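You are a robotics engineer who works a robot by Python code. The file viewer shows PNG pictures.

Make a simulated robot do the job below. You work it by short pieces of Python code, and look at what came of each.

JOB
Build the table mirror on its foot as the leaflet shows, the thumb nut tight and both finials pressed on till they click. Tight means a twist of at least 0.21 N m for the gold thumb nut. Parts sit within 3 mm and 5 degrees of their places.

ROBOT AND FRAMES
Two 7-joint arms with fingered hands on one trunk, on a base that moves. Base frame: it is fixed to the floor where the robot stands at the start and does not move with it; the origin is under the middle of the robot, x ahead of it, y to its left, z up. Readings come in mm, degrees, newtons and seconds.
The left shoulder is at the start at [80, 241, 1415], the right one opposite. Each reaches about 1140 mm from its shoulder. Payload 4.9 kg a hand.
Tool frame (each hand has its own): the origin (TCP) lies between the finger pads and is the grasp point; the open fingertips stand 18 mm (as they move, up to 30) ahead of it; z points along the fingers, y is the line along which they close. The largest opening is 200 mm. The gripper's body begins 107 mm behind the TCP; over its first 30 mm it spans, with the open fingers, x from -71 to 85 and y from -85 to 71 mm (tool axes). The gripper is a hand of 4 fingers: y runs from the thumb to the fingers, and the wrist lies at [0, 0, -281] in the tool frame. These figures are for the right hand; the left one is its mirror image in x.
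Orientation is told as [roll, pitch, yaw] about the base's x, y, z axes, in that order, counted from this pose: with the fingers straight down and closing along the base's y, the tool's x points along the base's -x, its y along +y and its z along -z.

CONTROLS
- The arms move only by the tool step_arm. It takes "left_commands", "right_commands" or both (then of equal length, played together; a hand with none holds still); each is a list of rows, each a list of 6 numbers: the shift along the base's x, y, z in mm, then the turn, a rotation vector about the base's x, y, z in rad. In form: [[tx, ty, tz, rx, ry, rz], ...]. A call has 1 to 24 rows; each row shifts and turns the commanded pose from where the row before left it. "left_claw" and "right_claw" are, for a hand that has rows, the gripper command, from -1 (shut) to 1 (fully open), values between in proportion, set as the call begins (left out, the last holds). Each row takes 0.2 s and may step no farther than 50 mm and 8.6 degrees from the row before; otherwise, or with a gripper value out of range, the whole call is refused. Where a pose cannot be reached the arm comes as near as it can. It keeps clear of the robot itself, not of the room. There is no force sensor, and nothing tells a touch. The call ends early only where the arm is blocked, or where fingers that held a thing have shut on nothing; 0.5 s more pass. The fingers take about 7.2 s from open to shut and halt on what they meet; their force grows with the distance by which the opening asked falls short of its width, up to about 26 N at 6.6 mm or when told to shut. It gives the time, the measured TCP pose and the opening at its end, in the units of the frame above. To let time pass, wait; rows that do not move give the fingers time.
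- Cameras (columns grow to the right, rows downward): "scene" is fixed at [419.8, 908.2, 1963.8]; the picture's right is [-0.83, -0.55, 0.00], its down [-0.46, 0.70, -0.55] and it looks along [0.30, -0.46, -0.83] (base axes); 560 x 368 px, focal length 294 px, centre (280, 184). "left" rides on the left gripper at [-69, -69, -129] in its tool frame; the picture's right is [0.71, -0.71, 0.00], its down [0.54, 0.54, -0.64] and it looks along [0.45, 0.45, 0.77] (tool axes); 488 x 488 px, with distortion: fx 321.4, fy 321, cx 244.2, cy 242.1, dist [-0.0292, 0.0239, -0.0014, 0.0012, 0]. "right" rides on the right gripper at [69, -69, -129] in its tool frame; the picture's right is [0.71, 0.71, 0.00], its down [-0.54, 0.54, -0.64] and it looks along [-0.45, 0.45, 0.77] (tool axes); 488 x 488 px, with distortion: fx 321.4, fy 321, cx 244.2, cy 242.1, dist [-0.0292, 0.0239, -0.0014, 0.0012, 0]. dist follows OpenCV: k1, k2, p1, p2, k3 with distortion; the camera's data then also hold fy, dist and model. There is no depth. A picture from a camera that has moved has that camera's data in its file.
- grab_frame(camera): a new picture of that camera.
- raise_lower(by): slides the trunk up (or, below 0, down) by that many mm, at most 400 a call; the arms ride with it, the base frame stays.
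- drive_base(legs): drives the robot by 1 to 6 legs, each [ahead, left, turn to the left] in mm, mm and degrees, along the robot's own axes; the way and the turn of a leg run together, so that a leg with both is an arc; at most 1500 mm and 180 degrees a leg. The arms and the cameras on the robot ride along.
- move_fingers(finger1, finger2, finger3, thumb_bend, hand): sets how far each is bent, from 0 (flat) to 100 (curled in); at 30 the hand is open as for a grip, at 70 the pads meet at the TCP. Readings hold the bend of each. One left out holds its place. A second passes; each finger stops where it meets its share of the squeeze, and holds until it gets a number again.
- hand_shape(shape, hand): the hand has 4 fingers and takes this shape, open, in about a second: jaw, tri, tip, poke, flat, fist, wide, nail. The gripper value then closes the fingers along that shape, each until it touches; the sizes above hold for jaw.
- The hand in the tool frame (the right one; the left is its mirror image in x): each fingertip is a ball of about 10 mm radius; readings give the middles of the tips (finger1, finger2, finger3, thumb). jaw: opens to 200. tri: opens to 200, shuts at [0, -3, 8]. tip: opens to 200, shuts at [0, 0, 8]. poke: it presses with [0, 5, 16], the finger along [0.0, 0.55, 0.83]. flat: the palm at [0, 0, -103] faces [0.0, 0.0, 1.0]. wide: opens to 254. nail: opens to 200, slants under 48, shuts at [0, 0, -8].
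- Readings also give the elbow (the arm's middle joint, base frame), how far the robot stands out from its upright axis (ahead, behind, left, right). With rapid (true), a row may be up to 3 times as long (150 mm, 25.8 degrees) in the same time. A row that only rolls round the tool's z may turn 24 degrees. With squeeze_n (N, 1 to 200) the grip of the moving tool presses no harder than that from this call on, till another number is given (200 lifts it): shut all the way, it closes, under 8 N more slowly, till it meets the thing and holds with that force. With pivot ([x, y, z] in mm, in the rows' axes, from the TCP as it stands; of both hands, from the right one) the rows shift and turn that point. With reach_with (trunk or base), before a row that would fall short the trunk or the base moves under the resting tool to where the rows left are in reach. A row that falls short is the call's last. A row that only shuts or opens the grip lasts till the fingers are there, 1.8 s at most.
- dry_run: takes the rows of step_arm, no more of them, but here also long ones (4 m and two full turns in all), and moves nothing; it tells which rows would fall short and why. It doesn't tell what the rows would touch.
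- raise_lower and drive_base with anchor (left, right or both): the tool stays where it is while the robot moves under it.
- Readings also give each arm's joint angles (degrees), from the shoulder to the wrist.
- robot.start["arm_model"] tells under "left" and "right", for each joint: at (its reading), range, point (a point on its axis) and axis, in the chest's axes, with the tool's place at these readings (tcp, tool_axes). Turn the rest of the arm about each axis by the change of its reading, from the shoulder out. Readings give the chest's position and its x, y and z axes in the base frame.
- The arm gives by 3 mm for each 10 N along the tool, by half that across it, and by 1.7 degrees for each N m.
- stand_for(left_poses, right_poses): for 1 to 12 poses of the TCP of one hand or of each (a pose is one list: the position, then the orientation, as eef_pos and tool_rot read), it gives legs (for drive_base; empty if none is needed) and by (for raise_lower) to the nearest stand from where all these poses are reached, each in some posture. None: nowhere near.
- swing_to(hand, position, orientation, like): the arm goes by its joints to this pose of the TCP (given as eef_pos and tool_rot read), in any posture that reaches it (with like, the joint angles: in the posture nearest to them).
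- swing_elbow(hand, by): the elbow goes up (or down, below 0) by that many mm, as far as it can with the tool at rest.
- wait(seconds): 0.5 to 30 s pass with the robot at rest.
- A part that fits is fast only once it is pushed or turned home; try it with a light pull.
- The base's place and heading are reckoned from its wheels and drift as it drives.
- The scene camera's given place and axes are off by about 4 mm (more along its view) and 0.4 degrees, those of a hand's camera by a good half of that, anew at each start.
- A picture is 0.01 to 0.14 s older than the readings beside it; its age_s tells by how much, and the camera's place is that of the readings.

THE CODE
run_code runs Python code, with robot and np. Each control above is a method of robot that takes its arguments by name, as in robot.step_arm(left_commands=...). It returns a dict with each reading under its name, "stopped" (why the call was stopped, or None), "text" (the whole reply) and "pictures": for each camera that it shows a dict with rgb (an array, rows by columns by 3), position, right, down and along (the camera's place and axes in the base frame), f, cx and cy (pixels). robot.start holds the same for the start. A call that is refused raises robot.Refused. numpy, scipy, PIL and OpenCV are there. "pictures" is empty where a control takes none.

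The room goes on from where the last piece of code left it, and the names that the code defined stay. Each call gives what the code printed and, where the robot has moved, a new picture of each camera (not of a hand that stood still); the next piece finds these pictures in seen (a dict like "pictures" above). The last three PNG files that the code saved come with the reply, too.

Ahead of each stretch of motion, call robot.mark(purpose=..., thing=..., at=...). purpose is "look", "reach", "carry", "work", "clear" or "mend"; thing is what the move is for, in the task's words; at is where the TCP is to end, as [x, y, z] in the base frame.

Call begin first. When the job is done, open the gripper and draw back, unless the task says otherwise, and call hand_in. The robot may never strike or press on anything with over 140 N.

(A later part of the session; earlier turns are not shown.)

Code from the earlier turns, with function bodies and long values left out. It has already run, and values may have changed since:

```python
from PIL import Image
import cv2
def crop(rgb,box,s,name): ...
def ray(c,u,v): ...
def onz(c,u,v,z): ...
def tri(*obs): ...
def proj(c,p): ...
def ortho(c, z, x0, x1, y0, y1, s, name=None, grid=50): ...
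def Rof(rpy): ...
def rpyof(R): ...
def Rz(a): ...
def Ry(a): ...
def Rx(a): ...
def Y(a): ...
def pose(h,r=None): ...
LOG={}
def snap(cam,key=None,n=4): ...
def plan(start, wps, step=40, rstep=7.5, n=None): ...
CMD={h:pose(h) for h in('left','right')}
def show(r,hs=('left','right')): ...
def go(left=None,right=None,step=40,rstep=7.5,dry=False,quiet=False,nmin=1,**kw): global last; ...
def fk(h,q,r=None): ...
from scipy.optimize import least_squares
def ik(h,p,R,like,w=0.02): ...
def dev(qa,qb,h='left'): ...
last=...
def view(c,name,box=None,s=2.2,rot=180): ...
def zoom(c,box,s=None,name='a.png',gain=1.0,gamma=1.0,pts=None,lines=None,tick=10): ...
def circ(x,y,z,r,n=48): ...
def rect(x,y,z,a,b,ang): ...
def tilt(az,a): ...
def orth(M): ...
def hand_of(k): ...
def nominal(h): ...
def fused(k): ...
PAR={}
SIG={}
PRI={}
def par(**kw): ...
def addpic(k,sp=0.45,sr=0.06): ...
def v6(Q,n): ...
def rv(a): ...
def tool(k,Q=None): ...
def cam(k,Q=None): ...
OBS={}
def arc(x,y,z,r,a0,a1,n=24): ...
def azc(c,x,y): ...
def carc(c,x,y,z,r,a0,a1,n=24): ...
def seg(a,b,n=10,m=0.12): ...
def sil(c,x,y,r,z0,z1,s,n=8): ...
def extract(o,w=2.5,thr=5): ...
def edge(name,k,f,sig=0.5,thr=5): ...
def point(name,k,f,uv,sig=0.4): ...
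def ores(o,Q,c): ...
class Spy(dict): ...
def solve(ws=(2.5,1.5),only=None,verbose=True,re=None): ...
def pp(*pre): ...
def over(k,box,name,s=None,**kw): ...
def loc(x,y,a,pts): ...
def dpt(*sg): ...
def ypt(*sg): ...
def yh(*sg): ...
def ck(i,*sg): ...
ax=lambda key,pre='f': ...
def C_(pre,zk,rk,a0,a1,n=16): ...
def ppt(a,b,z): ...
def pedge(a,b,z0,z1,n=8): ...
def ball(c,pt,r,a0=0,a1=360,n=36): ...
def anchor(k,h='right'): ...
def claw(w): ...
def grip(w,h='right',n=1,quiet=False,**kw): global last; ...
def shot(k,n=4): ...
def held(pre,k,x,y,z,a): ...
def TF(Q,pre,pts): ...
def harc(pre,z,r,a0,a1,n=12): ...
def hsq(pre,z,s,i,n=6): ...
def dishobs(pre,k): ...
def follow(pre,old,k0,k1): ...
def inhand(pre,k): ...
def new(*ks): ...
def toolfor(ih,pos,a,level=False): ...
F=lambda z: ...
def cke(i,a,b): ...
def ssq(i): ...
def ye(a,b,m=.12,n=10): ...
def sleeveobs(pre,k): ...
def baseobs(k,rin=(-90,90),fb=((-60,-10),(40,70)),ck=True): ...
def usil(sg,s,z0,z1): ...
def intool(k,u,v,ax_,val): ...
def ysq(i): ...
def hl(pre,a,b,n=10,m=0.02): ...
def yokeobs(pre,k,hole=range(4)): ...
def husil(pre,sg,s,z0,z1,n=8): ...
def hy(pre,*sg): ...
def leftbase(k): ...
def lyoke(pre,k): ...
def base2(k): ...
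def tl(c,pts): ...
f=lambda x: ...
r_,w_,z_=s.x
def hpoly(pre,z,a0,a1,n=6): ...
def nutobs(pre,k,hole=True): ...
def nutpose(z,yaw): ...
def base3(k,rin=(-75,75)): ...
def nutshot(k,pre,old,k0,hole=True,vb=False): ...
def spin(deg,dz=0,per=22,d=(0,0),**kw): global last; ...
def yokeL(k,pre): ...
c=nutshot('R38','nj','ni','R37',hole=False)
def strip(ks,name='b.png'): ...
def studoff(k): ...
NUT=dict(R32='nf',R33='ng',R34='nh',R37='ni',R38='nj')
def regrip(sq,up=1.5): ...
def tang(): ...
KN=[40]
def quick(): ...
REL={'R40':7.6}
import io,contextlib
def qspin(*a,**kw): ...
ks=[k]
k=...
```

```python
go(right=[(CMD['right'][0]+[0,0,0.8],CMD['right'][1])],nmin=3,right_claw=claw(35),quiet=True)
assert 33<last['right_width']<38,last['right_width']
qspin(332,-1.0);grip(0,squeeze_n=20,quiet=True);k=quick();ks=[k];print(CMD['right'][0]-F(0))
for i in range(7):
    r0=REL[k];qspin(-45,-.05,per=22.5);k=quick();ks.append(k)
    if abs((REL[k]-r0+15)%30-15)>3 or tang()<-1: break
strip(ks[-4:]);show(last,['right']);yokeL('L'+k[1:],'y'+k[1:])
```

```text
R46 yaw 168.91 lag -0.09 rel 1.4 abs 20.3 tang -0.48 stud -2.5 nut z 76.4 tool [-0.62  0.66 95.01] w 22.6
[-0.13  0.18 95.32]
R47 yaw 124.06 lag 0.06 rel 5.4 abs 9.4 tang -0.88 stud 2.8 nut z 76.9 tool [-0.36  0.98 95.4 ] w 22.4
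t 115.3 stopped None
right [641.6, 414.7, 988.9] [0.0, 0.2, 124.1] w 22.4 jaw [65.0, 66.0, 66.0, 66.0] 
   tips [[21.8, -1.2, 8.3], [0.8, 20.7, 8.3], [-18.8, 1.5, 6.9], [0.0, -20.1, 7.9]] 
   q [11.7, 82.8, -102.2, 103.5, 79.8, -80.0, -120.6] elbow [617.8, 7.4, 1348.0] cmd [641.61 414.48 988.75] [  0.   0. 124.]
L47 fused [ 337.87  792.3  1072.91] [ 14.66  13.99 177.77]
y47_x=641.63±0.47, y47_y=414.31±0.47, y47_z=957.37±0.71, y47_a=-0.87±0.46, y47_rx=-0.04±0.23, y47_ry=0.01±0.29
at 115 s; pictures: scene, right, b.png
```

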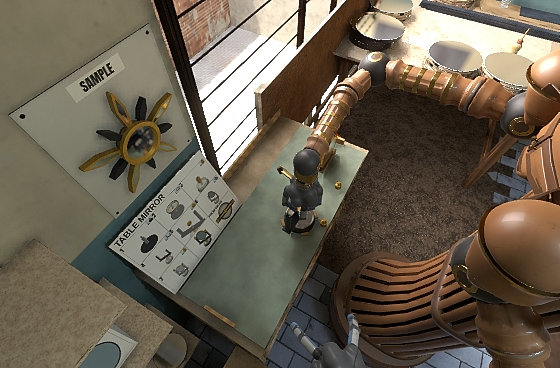

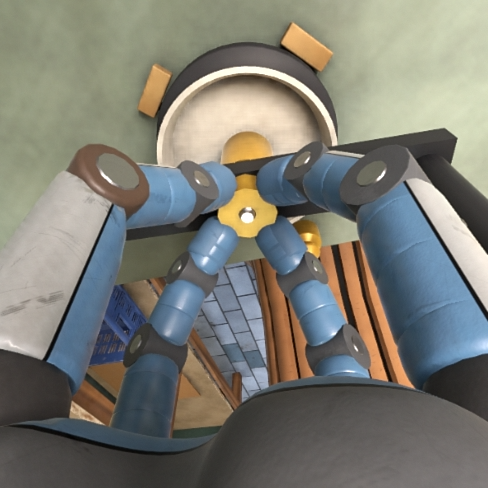

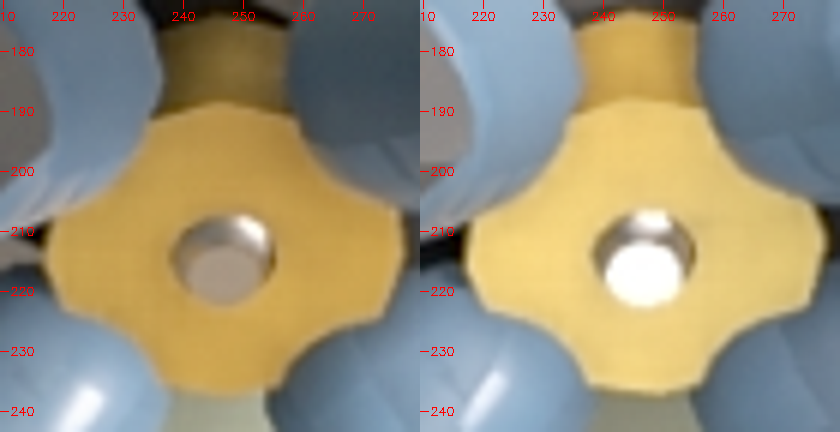

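```python
def yang(k,rng=(-12,8)):
    c=cam(k);g=cv2.GaussianBlur(c['rgb'].astype(np.float32),(0,0),.7).mean(2);az=azc(c,PAR['f_x'],PAR['f_y']);s=1 if np.cos(np.radians(az))>0 else -1;best=[]
    ys=np.linspace(-100,100,101)
    for a in np.arange(*rng,.1):
        sc=0
        for side,z in((s,0),(-s,PAR['y_h'])):
            v=[]
            for d in(.7,-.7):
                uv=proj(c,loc(PAR['f_x'],PAR['f_y'],a,np.stack([0*ys+side*(PAR['y_w']/2+d),ys,0*ys+PAR['yz_z']+z],1))).astype(np.float32)
                v.append(cv2.remap(g,uv[None,:,0],uv[None,:,1],cv2.INTER_LINEAR)[0])
            sc+=np.clip(v[0]-v[1],0,None).sum()
        best.append((sc,a))
    return round(max(best)[1],1),int(max(best)[0])
print({k:yang(k) for k in ['R24','R28','R33','R34','R37','R38','R39']+[f'R{i}' for i in range(40,48)]})
Image.fromarray(np.hstack([zoom(LOG[k],(130,10,370,200),3,None,tick=20) for k in('R39','R46')])).save('a.png')
Image.fromarray(np.hstack([zoom(LOG[k],(190,260,285,385),7,None,gain=1.5,gamma=.7) for k in('L40','L47')])).save('b.png')
```

```text
{'R24': (np.float64(2.6), 7635), 'R28': (np.float64(2.8), 6578), 'R33': (np.float64(2.2), 4880), 'R34': (np.float64(2.4), 8477), 'R37': (np.float64(2.9), 5544), 'R38': (np.float64(2.4), 6789), 'R39': (np.float64(2.8), 5527), 'R40': (np.float64(2.6), 6964), 'R41': (np.float64(2.8), 4575), 'R42': (np.float64(2.4), 6298), 'R43': (np.float64(2.4), 6396), 'R44': (np.float64(3.2), 4168), 'R45': (np.float64(2.5), 7861), 'R46': (np.float64(3.8), 5106), 'R47': (np.float64(-0.8), 6568)}
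at 115 s; pictures: a.png, b.png
```

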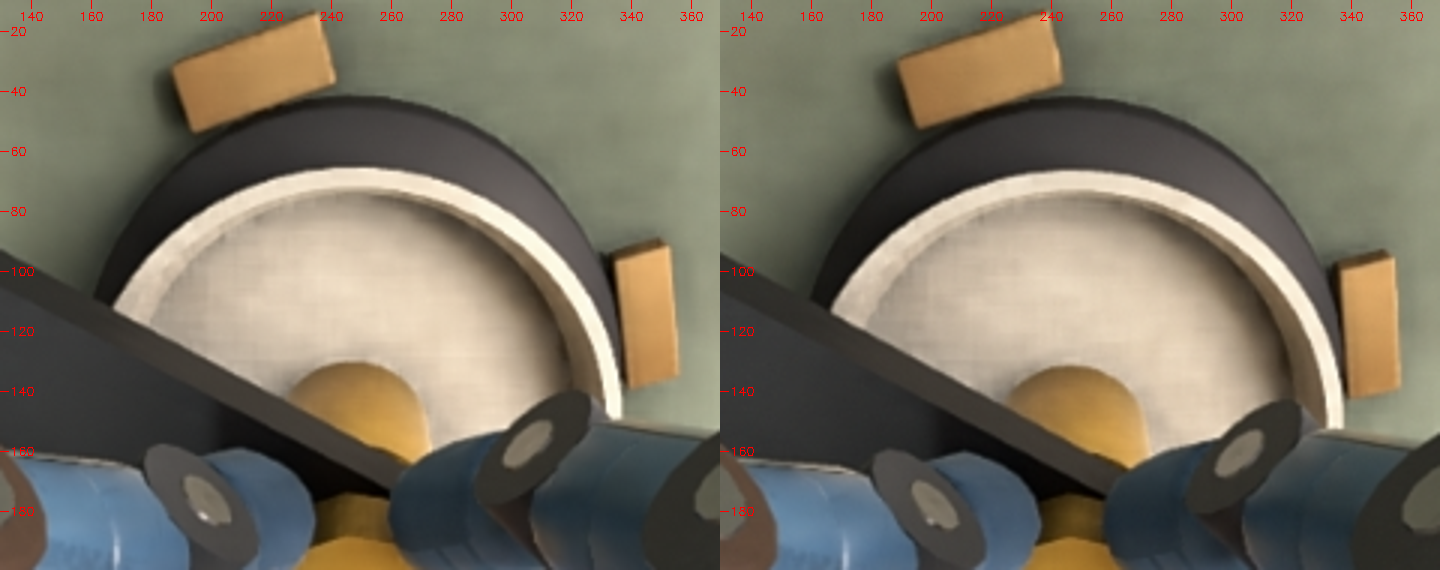

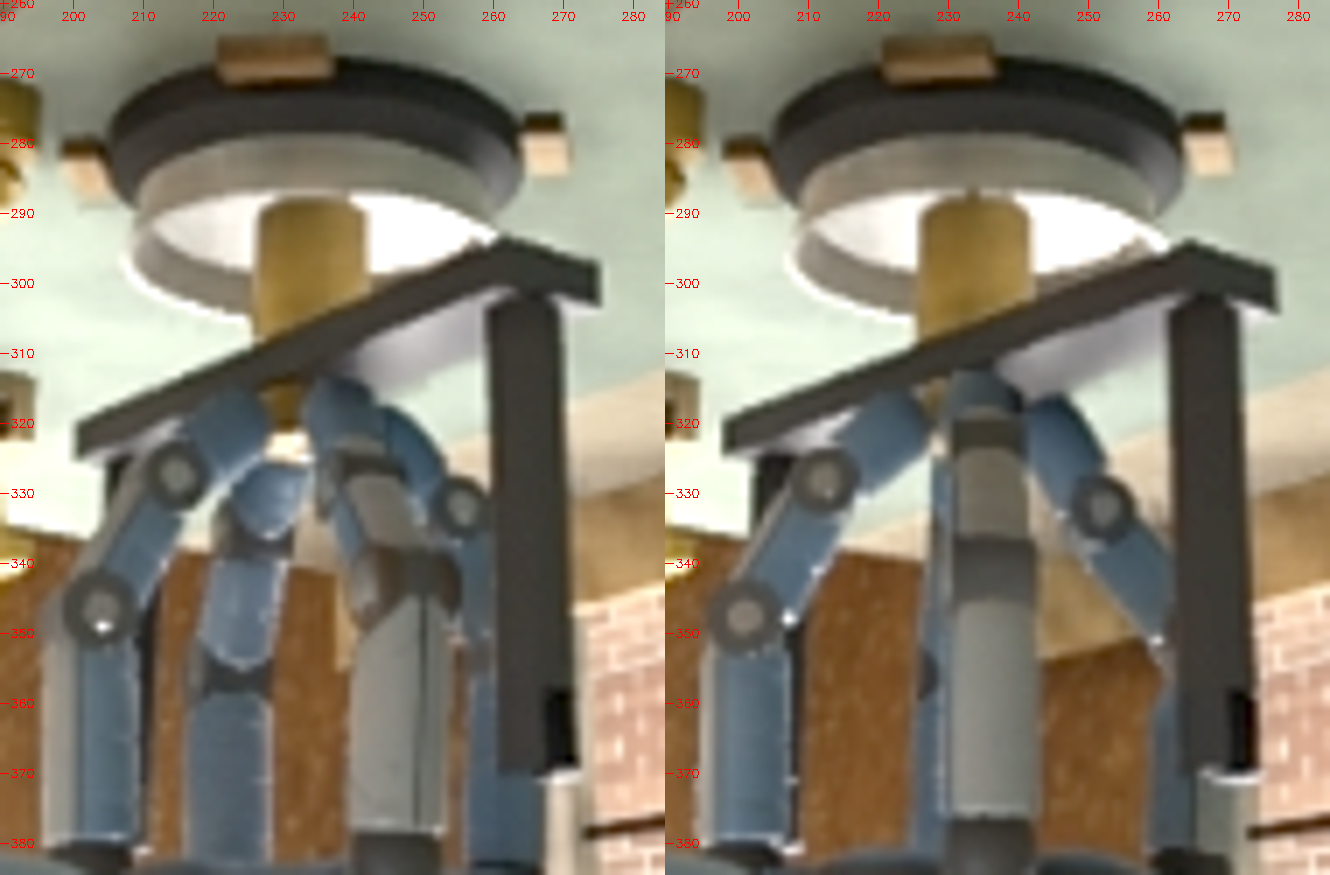

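```python
qspin(-20,.3,per=10);k=quick();ks.append(k);print(yang(k,(-25,8)));show(last,['right'])
strip(ks[-4:])
Image.fromarray(np.hstack([zoom(cam(k),b,14,None,gamma=.7,lines=[rect(*F(75.2),14,14,1.85)]) for k,b in(('R23',(222,192,272,242)),('R24',(218,158,268,208)))])).save('a.png')
```

```text
R48 yaw 104.17 lag 0.17 rel 4.7 abs 18.9 tang -0.32 stud 2.8 nut z 76.3 tool [-0.11  0.84 94.84] w 22.4
(np.float64(-0.6), 6220)
t 116.2 stopped None
right [642.0, 414.5, 988.7] [-0.1, 0.3, 104.2] w 22.4 jaw [65.0, 66.0, 66.0, 65.0] 
   tips [[20.9, -0.4, 7.6], [0.6, 19.6, 8.5], [-20.3, 0.2, 6.8], [-0.1, -20.8, 8.5]] 
   q [11.9, 81.5, -101.1, 103.5, 78.7, -81.5, -100.8] elbow [620.8, 5.1, 1339.9] cmd [641.61 414.48 989.05] [  0.   0. 104.]
at 116 s; pictures: scene, right, b.png, a.png
```

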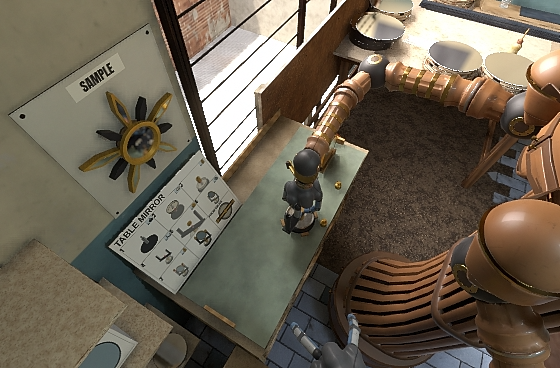

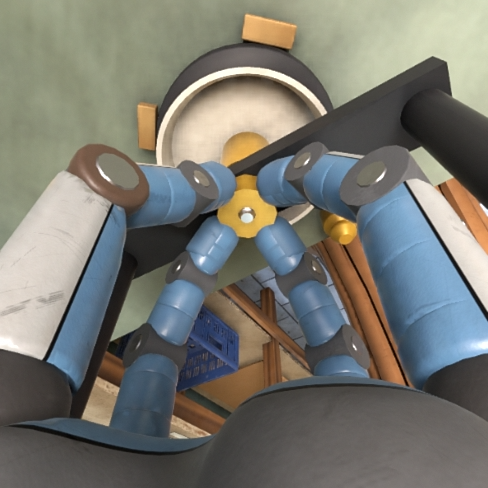

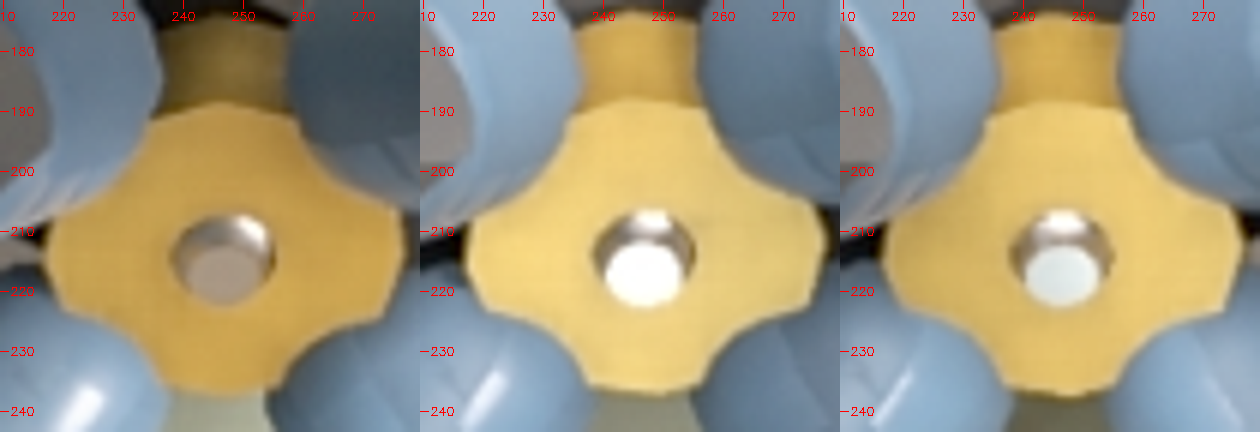

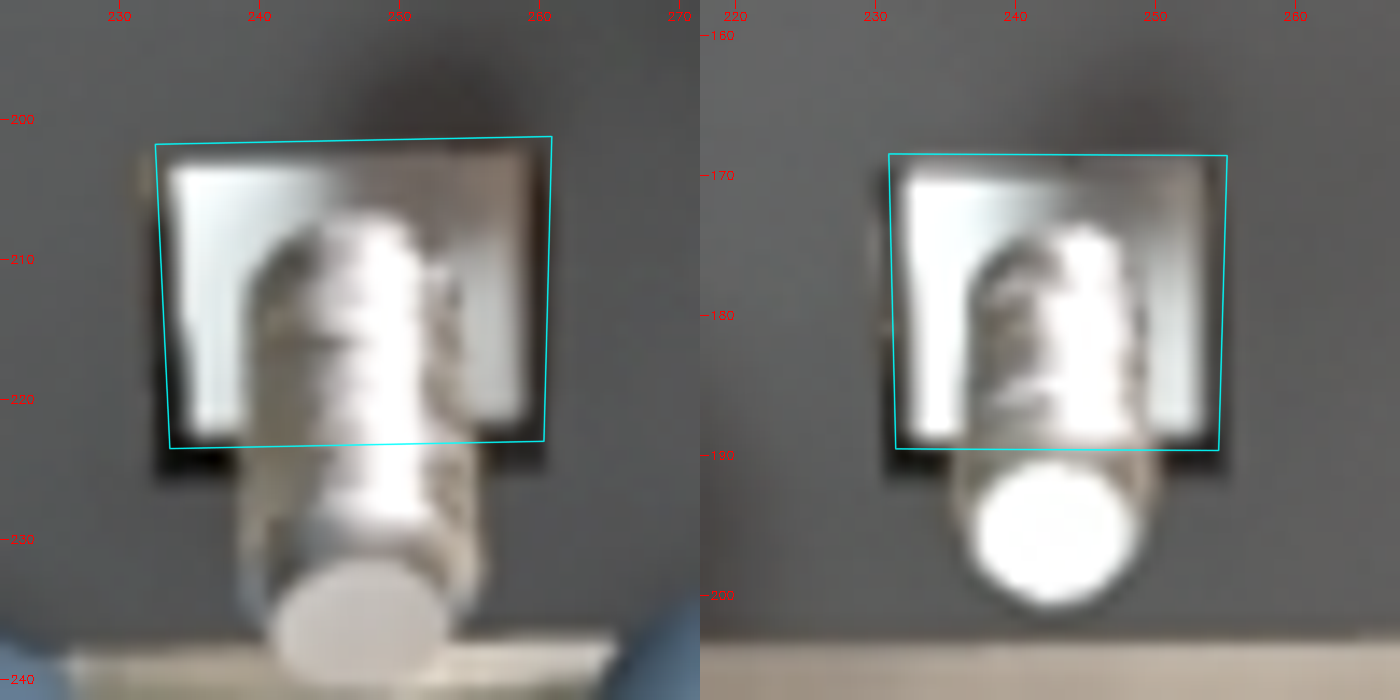

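```python
for i in range(6):
    r0=REL[k];qspin(-44.5,0,per=22.5);k=quick();ks.append(k);a=yang(k,(-30,8))[0];print('yoke',a)
    if abs((REL[k]-r0+15)%30-15)>4 or tang()<-1.3 or a<-3: break
strip(ks[-4:]);show(last,['right'])
```

```text
R49 yaw 59.55 lag 0.05 rel 3.3 abs 2.8 tang 0.12 stud -1.5 nut z 76.5 tool [ 0.03  0.09 95.16] w 22.4
yoke -1.0
R50 yaw 15.34 lag 0.34 rel 4.6 abs 20.0 tang 0.0 stud -2.5 nut z 76.0 tool [ 0.39 -0.54 94.69] w 22.8
yoke -1.0
R51 yaw -29.05 lag 0.45 rel -11.8 abs 19.1 tang -3.3 stud 3.4 nut z 76.7 tool [-0.16 -1.87 95.99] w 22.7
yoke -2.7
t 118.9 stopped None
right [640.4, 412.8, 988.7] [-0.4, 0.1, -29.1] w 22.7 jaw [66.0, 66.0, 67.0, 65.0] 
   tips [[21.1, -4.6, 8.1], [5.5, 21.0, 8.5], [-18.9, 3.8, 7.4], [0.7, -19.6, 7.7]] 
   q [13.4, 71.0, -92.4, 103.3, 71.1, -92.2, 29.0] elbow [602.0, -4.8, 1268.9] cmd [641.61 414.48 989.05] [  0.    0.  -29.5]
at 119 s; pictures: scene, right, b.png
```

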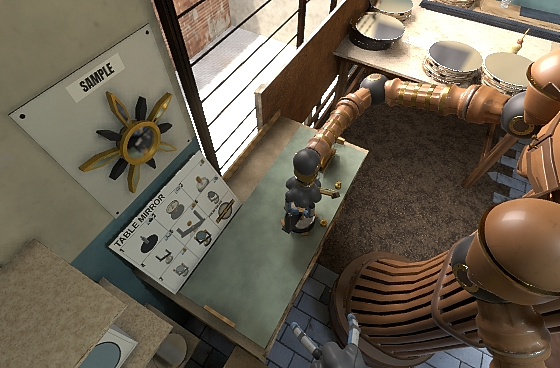

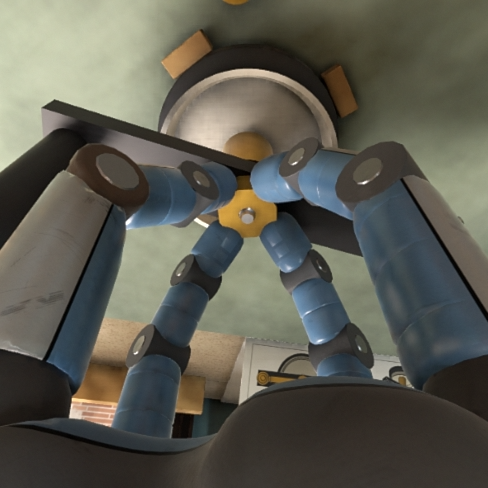

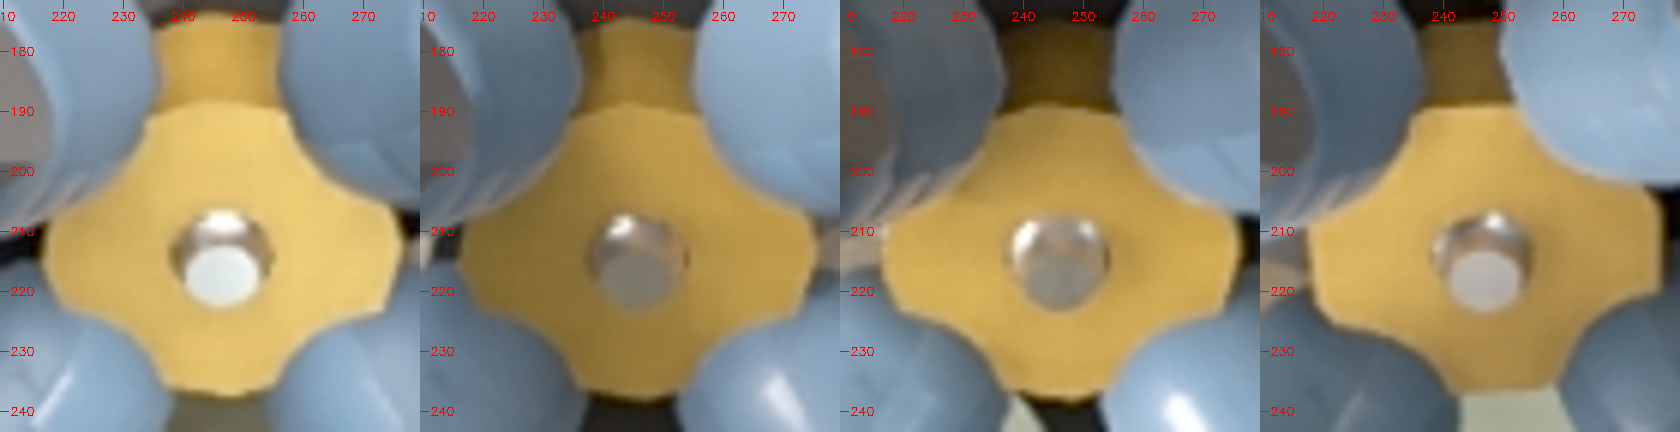

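```python
def yoke2(k):
    a=yang(k,(-40,8))[0];old=PAR['yz_a'];PAR['yz_a']=a;n=k[1:]
    kk='L'+n;pre='y'+n;shot(kk);leftbase(kk);held(pre,kk,PAR['yz_x'],PAR['yz_y'],PAR['yz_z'],a);PAR['yz_a']=old
    for q in 'xy': SIG[pre+'_'+q]=.5
    SIG[pre+'_rx']=SIG[pre+'_ry']=.3
    for s in(1,-1): edge(f'u{s}',kk,husil(pre,1,s,18,50))
    edge('b1',kk,hl(pre,(-1,-100,0),(-1,60,0)));edge('b3',kk,hl(pre,(-.8,102.5,0),(.8,102.5,0),6))
    solve(ws=(3,2,1.5),verbose=False,re=new(kk));print('yoke',a);pp(pre+'_')
yoke2(k)
qspin(-8,0,per=4);k=quick();ks.append(k);yoke2(k);show(last,['right']);strip(ks[-3:])
```

```text
L51 fused [ 337.85  791.93 1072.91] [ 14.66  13.99 177.75]
yoke -2.7
y51_x=641.51±0.47, y51_y=414.29±0.47, y51_z=957.05±0.70, y51_a=-2.46±0.47, y51_rx=0.04±0.23, y51_ry=0.01±0.29
R52 yaw -36.9 lag 0.6 rel -13.2 abs 9.9 tang -1.22 stud 3.5 nut z 75.8 tool [-0.55 -1.28 95.39] w 22.7
L52 fused [ 337.85  791.99 1072.9 ] [ 14.66  13.99 177.76]
yoke -3.7
y52_x=641.50±0.47, y52_y=414.33±0.47, y52_z=956.96±0.70, y52_a=-3.14±0.48, y52_rx=0.06±0.23, y52_ry=-0.00±0.29
t 119.8 stopped None
right [641.0, 412.0, 988.0] [-0.2, 0.0, -36.9] w 22.7 jaw [66.0, 66.0, 66.0, 65.0] 
   tips [[21.3, -1.6, 7.6], [2.3, 20.5, 7.9], [-20.2, 1.7, 8.1], [0.7, -19.6, 7.7]] 
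   q [13.4, 70.0, -91.6, 103.4, 70.1, -93.2, 36.7] elbow [596.0, -1.2, 1262.0] cmd [641.61 414.48 989.05] [  0.    0.  -37.5]
at 120 s; pictures: scene, right, b.png
```

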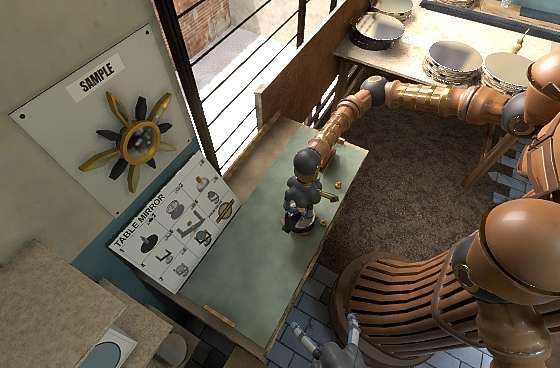

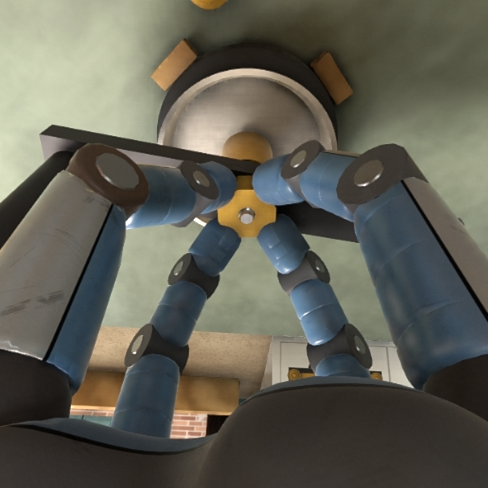

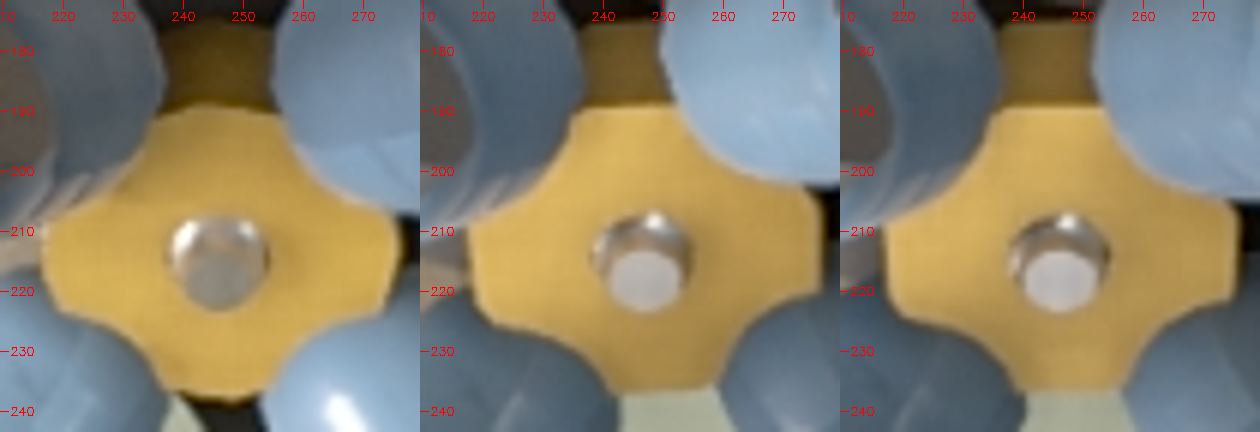

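```python
def polar(k,zf,r0,r1,a0,a1):
    c=cam(k);A,Rr=np.meshgrid(np.radians(np.arange(a0,a1,.1)),np.arange(r0,r1,.125))
    uv=proj(c,np.stack([PAR['f_x']+Rr*np.cos(A),PAR['f_y']+Rr*np.sin(A),PAR['zt']+zf(Rr)],-1).reshape(-1,3)).astype(np.float32)
    g=c['rgb'].astype(np.float32).mean(2);g=np.log(g+10);g=cv2.GaussianBlur(g,(0,0),.6)-cv2.GaussianBlur(g,(0,0),3)
    return cv2.remap(g,uv[:,0].reshape(A.shape),uv[:,1].reshape(A.shape),cv2.INTER_CUBIC)
KK=('R33','R43','R50','R51','R52')
im=[polar(k,lambda r:23.5+0*r,22,46,150,280) for k in KK]
Image.fromarray(np.clip(np.vstack([a-np.median(a,1,keepdims=True) for a in im])*5000+128,0,255).astype(np.uint8)).save('a.png')
im2=[polar(k,lambda r:11.7+(62-r)*.2,44,62,150,280) for k in KK]
Image.fromarray(np.clip(np.vstack([a-np.median(a,1,keepdims=True) for a in im2])*5000+128,0,255).astype(np.uint8)).save('b.png')
```

```text
at 120 s; pictures: a.png, b.png
```

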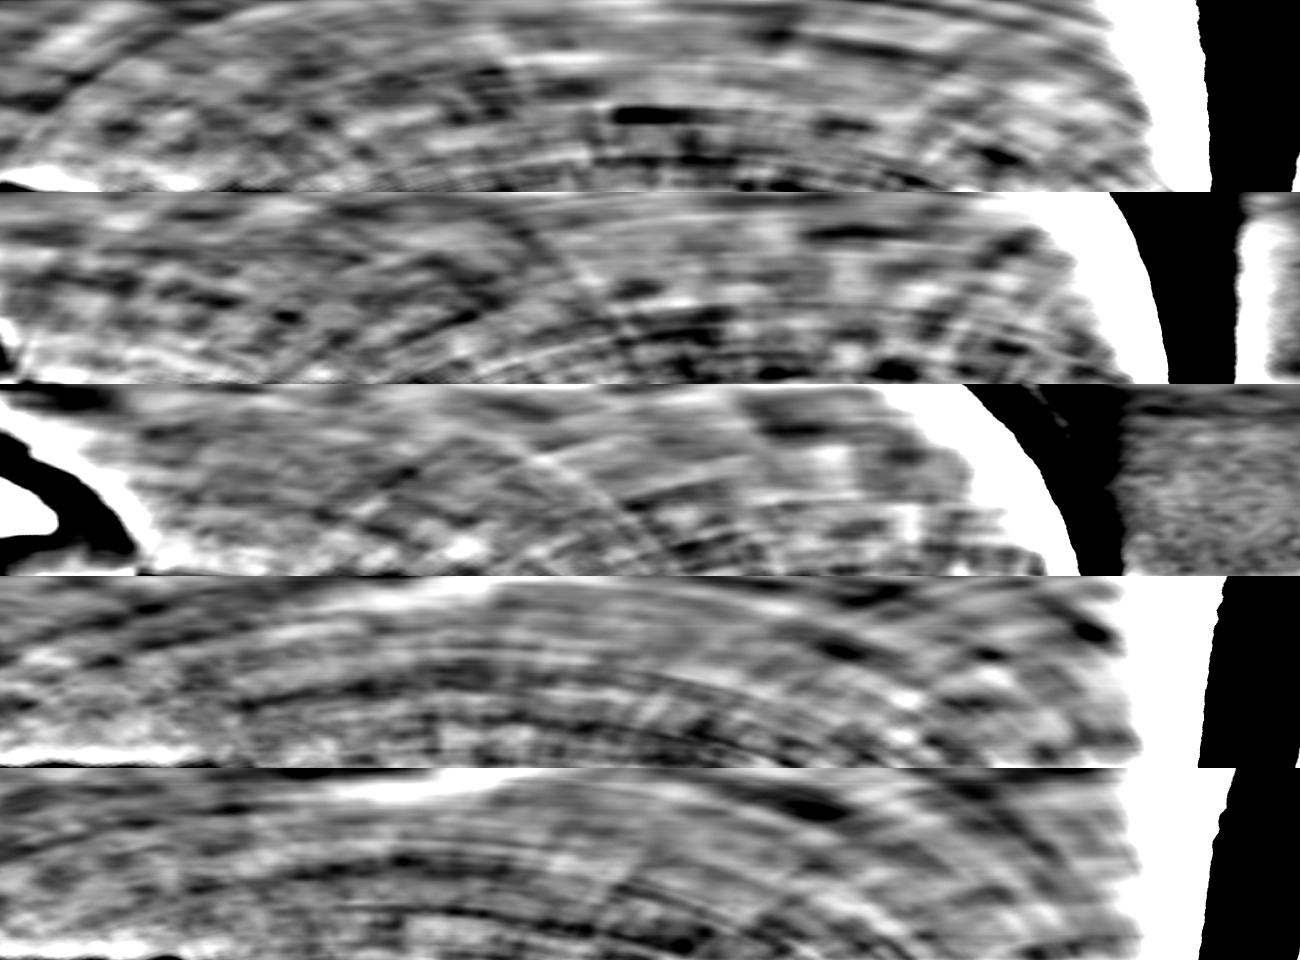

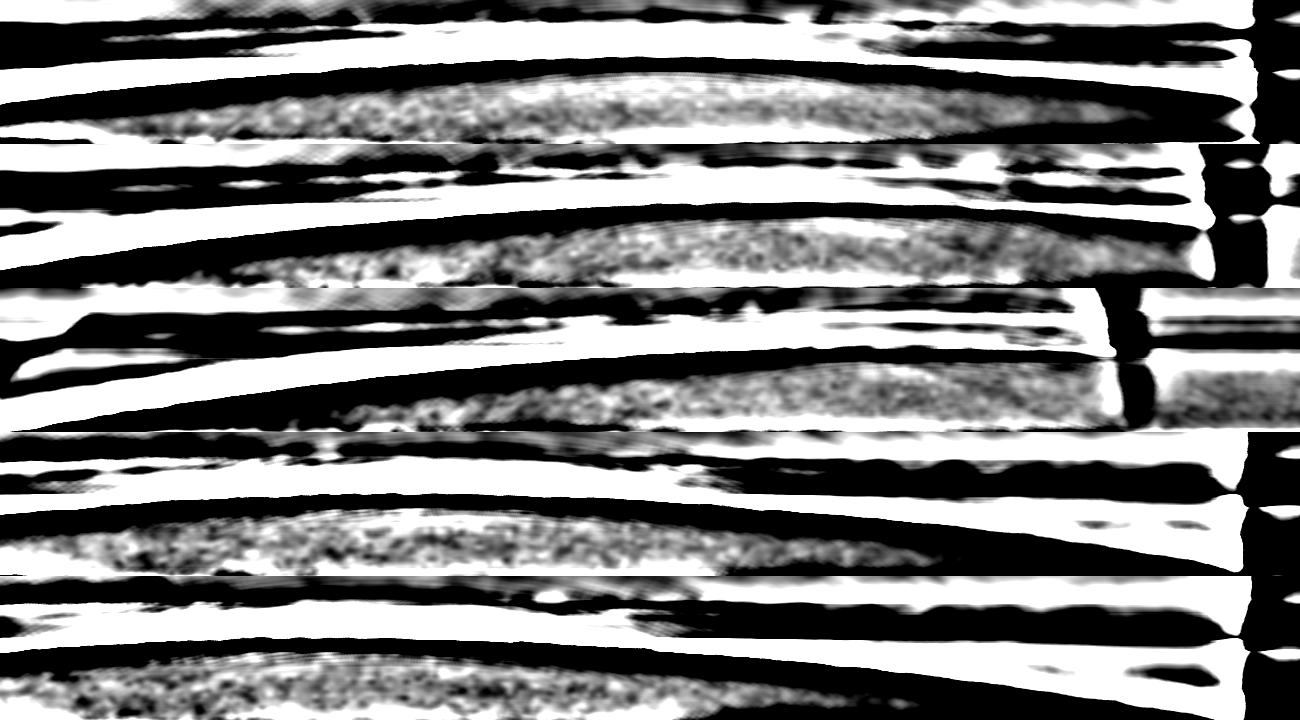

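```python
def rimprofile(k,z,r,a0,a1,n=260):
    c=cam(k);az=azc(c,PAR['f_x'],PAR['f_y']);A=az+np.linspace(a0,a1,n)
    o=dict(k=k,f=lambda Q,c:arc(Q['f_x'],Q['f_y'],Q['zt']+z,r,A[0],A[-1],n));extract(o,1.6,5)
    e=((o['uv']-proj(c,o['f'](PAR,c)))*o['n']).sum(1);return A[o['ok']],e[o['ok']]
def harm(A,e,N,deg=4):
    t=(A-A.mean())/50;M=np.column_stack([np.cos(np.radians(N*A)),np.sin(np.radians(N*A))]+[t**i for i in range(deg+1)]);w=np.ones(len(A))
    for i in range(5):
        x=np.linalg.lstsq(M*w[:,None],e*w,rcond=None)[0];r=e-M@x;w=1/np.sqrt(1+(r/.12)**2)
    return np.hypot(x[0],x[1]),np.degrees(np.arctan2(x[1],x[0]))/N%(360/N)
def footprof(k):
    A,e=rimprofile(k,0,PAR['f_r'],-55,55);m=np.abs((A-PAR['c_a']+45)%90-45)>17;return A[m],e[m]
def dishprof(k): return rimprofile(k,PAR['dz_z']-PAR['zt']+PAR['d_h'],PAR['d_ri'],-50,50)
KK=['R10','R13','R14','R16','R20','R21','R24','R28','R33','R37','R41','R43','R46','R47','R48','R50','R51','R52']
FP={k:footprof(k) for k in KK};DP={k:dishprof(k) for k in KK}
for PR in(FP,DP):
    print([(N,round(float(np.median([harm(*PR[k],N)[0] for k in KK])),3)) for N in(24,28,32,36,40,44,48,52,56,60,64,72,80,96)])
for N in(48,64):
    print(N,'foot',[(k,*np.round(harm(*FP[k],N),2).tolist()) for k in KK]);print(N,'dish',[(k,*np.round(harm(*DP[k],N),2).tolist()) for k in KK])
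```

```text
[(24, 0.034), (28, 0.028), (32, 0.037), (36, 0.033), (40, 0.038), (44, 0.057), (48, 0.093), (52, 0.05), (56, 0.025), (60, 0.021), (64, 0.025), (72, 0.03), (80, 0.017), (96, 0.018)]
[(24, 0.019), (28, 0.022), (32, 0.028), (36, 0.024), (40, 0.024), (44, 0.019), (48, 0.021), (52, 0.017), (56, 0.024), (60, 0.025), (64, 0.056), (72, 0.02), (80, 0.021), (96, 0.012)]
48 foot [('R10', 0.12, 3.61), ('R13', 0.08, 3.36), ('R14', 0.1, 3.67), ('R16', 0.1, 3.49), ('R20', 0.1, 3.85), ('R21', 0.11, 3.65), ('R24', 0.1, 3.26), ('R28', 0.05, 3.67), ('R33', 0.07, 3.31), ('R37', 0.09, 3.93), ('R41', 0.05, 3.73), ('R43', 0.09, 3.17), ('R46', 0.09, 3.8), ('R47', 0.1, 3.36), ('R48', 0.09, 4.09), ('R50', 0.12, 3.87), ('R51', 0.12, 4.04), ('R52', 0.05, 3.44)]
48 dish [('R10', 0.02, 5.35), ('R13', 0.01, 5.42), ('R14', 0.01, 0.32), ('R16', 0.02, 0.65), ('R20', 0.01, 1.1), ('R21', 0.01, 0.81), ('R24', 0.04, 5.94), ('R28', 0.02, 0.84), ('R33', 0.03, 3.33), ('R37', 0.03, 1.8), ('R41', 0.02, 3.22), ('R43', 0.04, 3.91), ('R46', 0.03, 2.8), ('R47', 0.02, 5.29), ('R48', 0.03, 6.92), ('R50', 0.02, 1.84), ('R51', 0.03, 1.92), ('R52', 0.04, 3.44)]
64 foot [('R10', 0.03, 4.34), ('R13', 0.01, 2.23), ('R14', 0.04, 2.44), ('R16', 0.02, 4.93), ('R20', 0.05, 3.54), ('R21', 0.02, 4.35), ('R24', 0.01, 3.23), ('R28', 0.01, 2.99), ('R33', 0.05, 3.6), ('R37', 0.02, 1.78), ('R41', 0.02, 3.84), ('R43', 0.04, 1.66), ('R46', 0.04, 3.43), ('R47', 0.06, 3.55), ('R48', 0.01, 1.47), ('R50', 0.02, 0.55), ('R51', 0.03, 1.55), ('R52', 0.06, 4.0)]
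64 dish [('R10', 0.07, 2.08), ('R13', 0.04, 2.0), ('R14', 0.06, 2.41), ('R16', 0.06, 2.21), ('R20', 0.04, 1.33), ('R21', 0.06, 1.51), ('R24', 0.04, 2.3), ('R28', 0.05, 1.78), ('R33', 0.04, 1.35), ('R37', 0.06, 1.18), ('R41', 0.07, 1.94), ('R43', 0.06, 1.53), ('R46', 0.05, 1.19), ('R47', 0.06, 1.53), ('R48', 0.09, 2.77), ('R50', 0.03, 2.15), ('R51', 0.1, 1.49), ('R52', 0.03, 4.35)]
at 120 s; pictures: none, as the robot has not moved
```

```python
go(right=[(CMD['right'][0]+[0,0,1.3],CMD['right'][1])],nmin=3,right_claw=claw(35))
k=quick();ks.append(k);yoke2(k);strip(ks[-3:])
print(harm(*footprof(k),48),harm(*dishprof(k),64))
zoom(cam(k),(195,120,305,250),8,'a.png',gamma=.6)
```

```text
t 121.7 stopped None
right [641.5, 414.1, 990.3] [-0.1, -0.1, -37.4] w 35.9 jaw [63.0, 63.0, 63.0, 63.0] 
   tips [[27.0, -0.4, 7.7], [0.4, 27.0, 7.9], [-26.8, -0.6, 8.1], [0.3, -28.3, 7.1]] 
   q [13.3, 70.1, -91.4, 103.4, 70.1, -93.3, 37.2] elbow [597.0, 2.9, 1267.7] cmd [641.61 414.48 990.35] [  0.    0.  -37.5]
R53 yaw -37.42 lag 0.08 rel -13.6 abs 8.9 tang 0.02 stud 3.2 nut z 76.5 tool [-0.66  0.58 98.17] w 35.9
L53 fused [ 337.81  792.23 1072.76] [ 14.66  13.99 177.76]
yoke -3.5
y53_x=641.52±0.47, y53_y=414.38±0.47, y53_z=957.13±0.70, y53_a=-2.84±0.47, y53_rx=0.04±0.23, y53_ry=0.01±0.29
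(np.float64(0.12680625695741696), np.float64(2.3554142861725897)) (np.float64(0.05411817025775076), np.float64(0.9622453976154973))
at 122 s; pictures: scene, right, b.png, a.png
```

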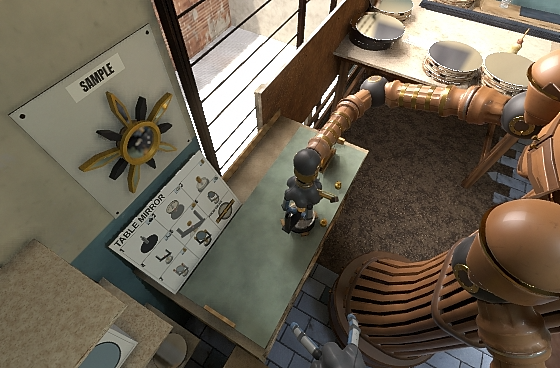

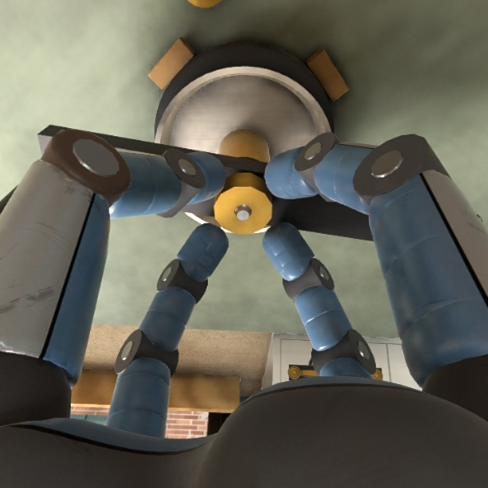

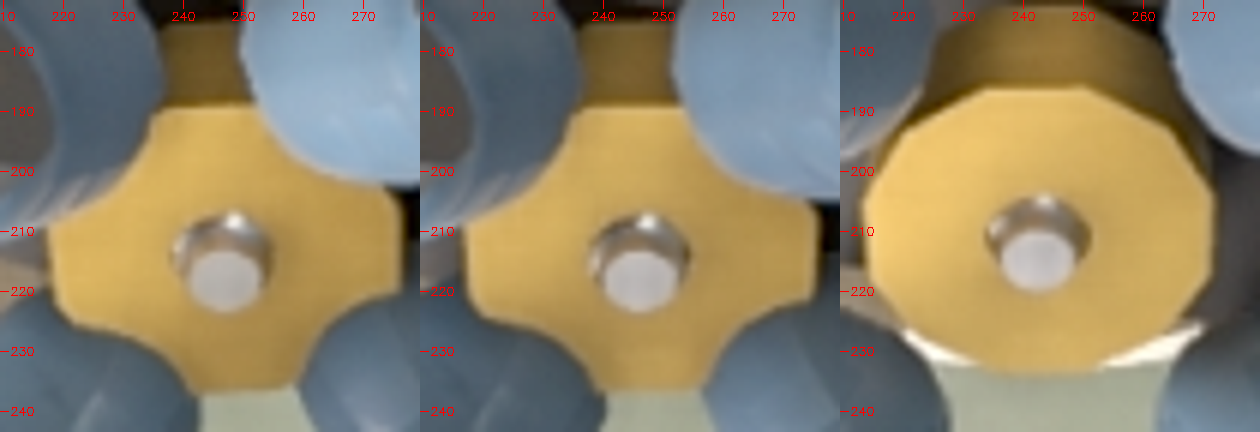

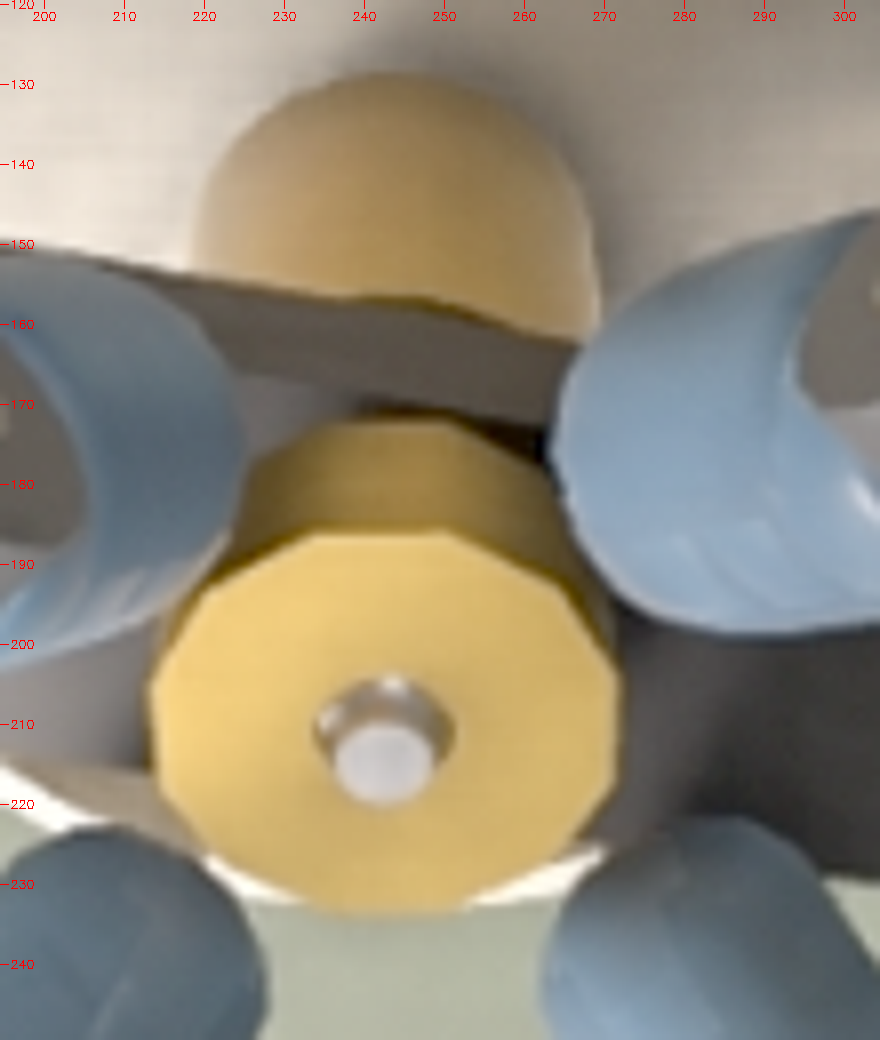

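```python
def facet(k,z,r,N,a0,a1,skip=False,w=2.2,gam=1.0):
    # fit raw pixels near the rim: blurred step at a radius = smooth trend + N-th harmonic
    c=cam(k);az=azc(c,PAR['f_x'],PAR['f_y']);V,U=np.mgrid[5:200,110:390];U=U.ravel();V=V.ravel()
    K=np.array([[c['f'],0,c['cx']],[0,c['fy'],c['cy']],[0,0,1]]);xy=cv2.undistortPoints(np.stack([U,V],1).astype(float)[:,None],K,np.array(c['dist']))[:,0]
    d=c['along']+xy[:,:1]*c['right']+xy[:,1:]*c['down'];Pp=c['position']+d*((PAR['zt']+z-c['position'][2])/d[:,2:])
    rr=np.hypot(Pp[:,0]-PAR['f_x'],Pp[:,1]-PAR['f_y'])-r;A=np.degrees(np.arctan2(Pp[:,1]-PAR['f_y'],Pp[:,0]-PAR['f_x']));t=(A-az+180)%360-180
    m=(abs(rr)<w)&(t>a0)&(t<a1)
    if skip: m&=np.abs((A-PAR['c_a']+45)%90-45)>16
    I=(c['rgb'][V[m],U[m]].astype(float)@[.3,.59,.11]/255)**gam;rr=rr[m];A=A[m];t=t[m]/55
    from scipy.special import erf
    B=np.polynomial.chebyshev.chebvander(t,7);T=np.polynomial.chebyshev.chebvander(t,3)
    def res(x):
        u=(rr-T@x[3:]-x[0]*np.cos(np.radians(N*A))-x[1]*np.sin(np.radians(N*A)))/x[2];s=erf(u)
        M=np.hstack([B,B*s[:,None],B[:,:3]*(u*np.exp(-u*u/4))[:,None],B[:,:3]*rr[:,None],B[:,:3]*np.exp(-u*u/4)[:,None]]);return I-M@np.linalg.lstsq(M,I,rcond=None)[0]
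    s=least_squares(res,[0,0,.5,0,0,0,0],loss='soft_l1',f_scale=.01);x=s.x
    return round(float(np.hypot(x[0],x[1])),3),round(float(np.degrees(np.arctan2(x[1],x[0]))/N%(360/N)),2)
zd=PAR['dz_z']-PAR['zt']+PAR['d_h']
for kk in ['R14','R20','R24','R28','R33','R37','R43','R44','R46','R47','R48','R50','R51','R52','R53']:
    print(kk,facet(kk,0,PAR['f_r'],48,-50,50,True,1.6),facet(kk,zd,PAR['d_ri'],64,-50,50,w=1.6),facet(kk,zd,PAR['d_r'],64,-55,55,w=1.6))
```

```text
R14 (0.053, 3.61) (0.011, 2.28) (0.021, 2.0)
R20 (0.046, 3.59) (0.029, 1.93) (0.017, 2.06)
R24 (0.069, 3.34) (0.017, 2.64) (0.028, 2.21)
R28 (0.043, 3.6) (0.019, 1.82) (0.022, 1.84)
R33 (0.054, 3.43) (0.014, 2.42) (0.021, 2.07)
R37 (0.06, 4.02) (0.019, 1.82) (0.034, 1.5)
R43 (0.018, 3.87) (0.01, 0.55) (0.025, 2.63)
R44 (0.07, 7.13) (0.023, 1.14) (0.024, 1.76)
R46 (0.033, 3.88) (0.017, 1.46) (0.023, 1.79)
R47 (0.052, 3.47) (0.029, 1.39) (0.026, 2.0)
R48 (0.05, 4.04) (0.039, 2.79) (0.025, 1.91)
R50 (0.093, 3.58) (0.017, 4.0) (0.035, 2.68)
R51 (0.033, 1.81) (0.007, 5.43) (0.019, 1.42)
R52 (0.012, 2.4) (0.009, 2.62) (0.016, 0.44)
R53 (0.0, 1.83) (0.017, 0.14) (0.023, 0.6)
at 122 s; pictures: none, as the robot has not moved
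```

```python
qspin(14,-1.3,per=7,d=(.3,-.2));grip(0,squeeze_n=26,quiet=True);k=quick();ks.append(k);print(yang(k,(-30,8)))
for i in range(3):
    qspin(-10,0,per=5);k=quick();ks.append(k);a=yang(k,(-30,8))[0];print('yoke',a,last['right_fingertips'])
    if a<-5: break
yoke2(k);strip(ks[-4:])
```

```text
R54 yaw -23.2 lag 0.3 rel 2.5 abs 9.3 tang -0.02 stud 3.3 nut z 75.1 tool [-0.27 -0.28 94.69] w 24.5
(np.float64(-3.0), 5373)
R55 yaw -32.83 lag 0.67 rel 11.2 abs 8.4 tang -1.32 stud 3.4 nut z 75.0 tool [-0.55 -0.37 94.6 ] w 24.7
yoke -4.0 [[20.6, -1.3, 8.4], [2.3, 18.8, 7.7], [-19.9, 1.9, 5.8], [0.2, -21.2, 7.5]]
R56 yaw -42.52 lag 0.98 rel -10.6 abs 6.9 tang -2.25 stud 3.5 nut z 75.7 tool [-0.76 -0.36 95.43] w 24.8
yoke -4.1 [[20.5, -1.8, 8.5], [4.2, 18.6, 7.1], [-20.0, 3.2, 5.5], [0.2, -21.2, 7.5]]
R57 yaw -52.84 lag 0.66 rel 13.6 abs 20.7 tang -1.32 stud 3.3 nut z 75.2 tool [-1.12  0.14 94.72] w 24.7
yoke -2.2 [[20.1, -1.0, 8.0], [1.9, 18.6, 6.4], [-20.0, 2.6, 7.6], [0.2, -21.2, 7.5]]
L57 fused [ 337.66  791.99 1073.06] [ 14.65  13.99 177.76]
yoke -2.2
y57_x=641.52±0.47, y57_y=414.47±0.47, y57_z=956.85±0.69, y57_a=-3.17±0.48, y57_rx=0.06±0.23, y57_ry=-0.01±0.29
at 127 s; pictures: scene, right, b.png
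```

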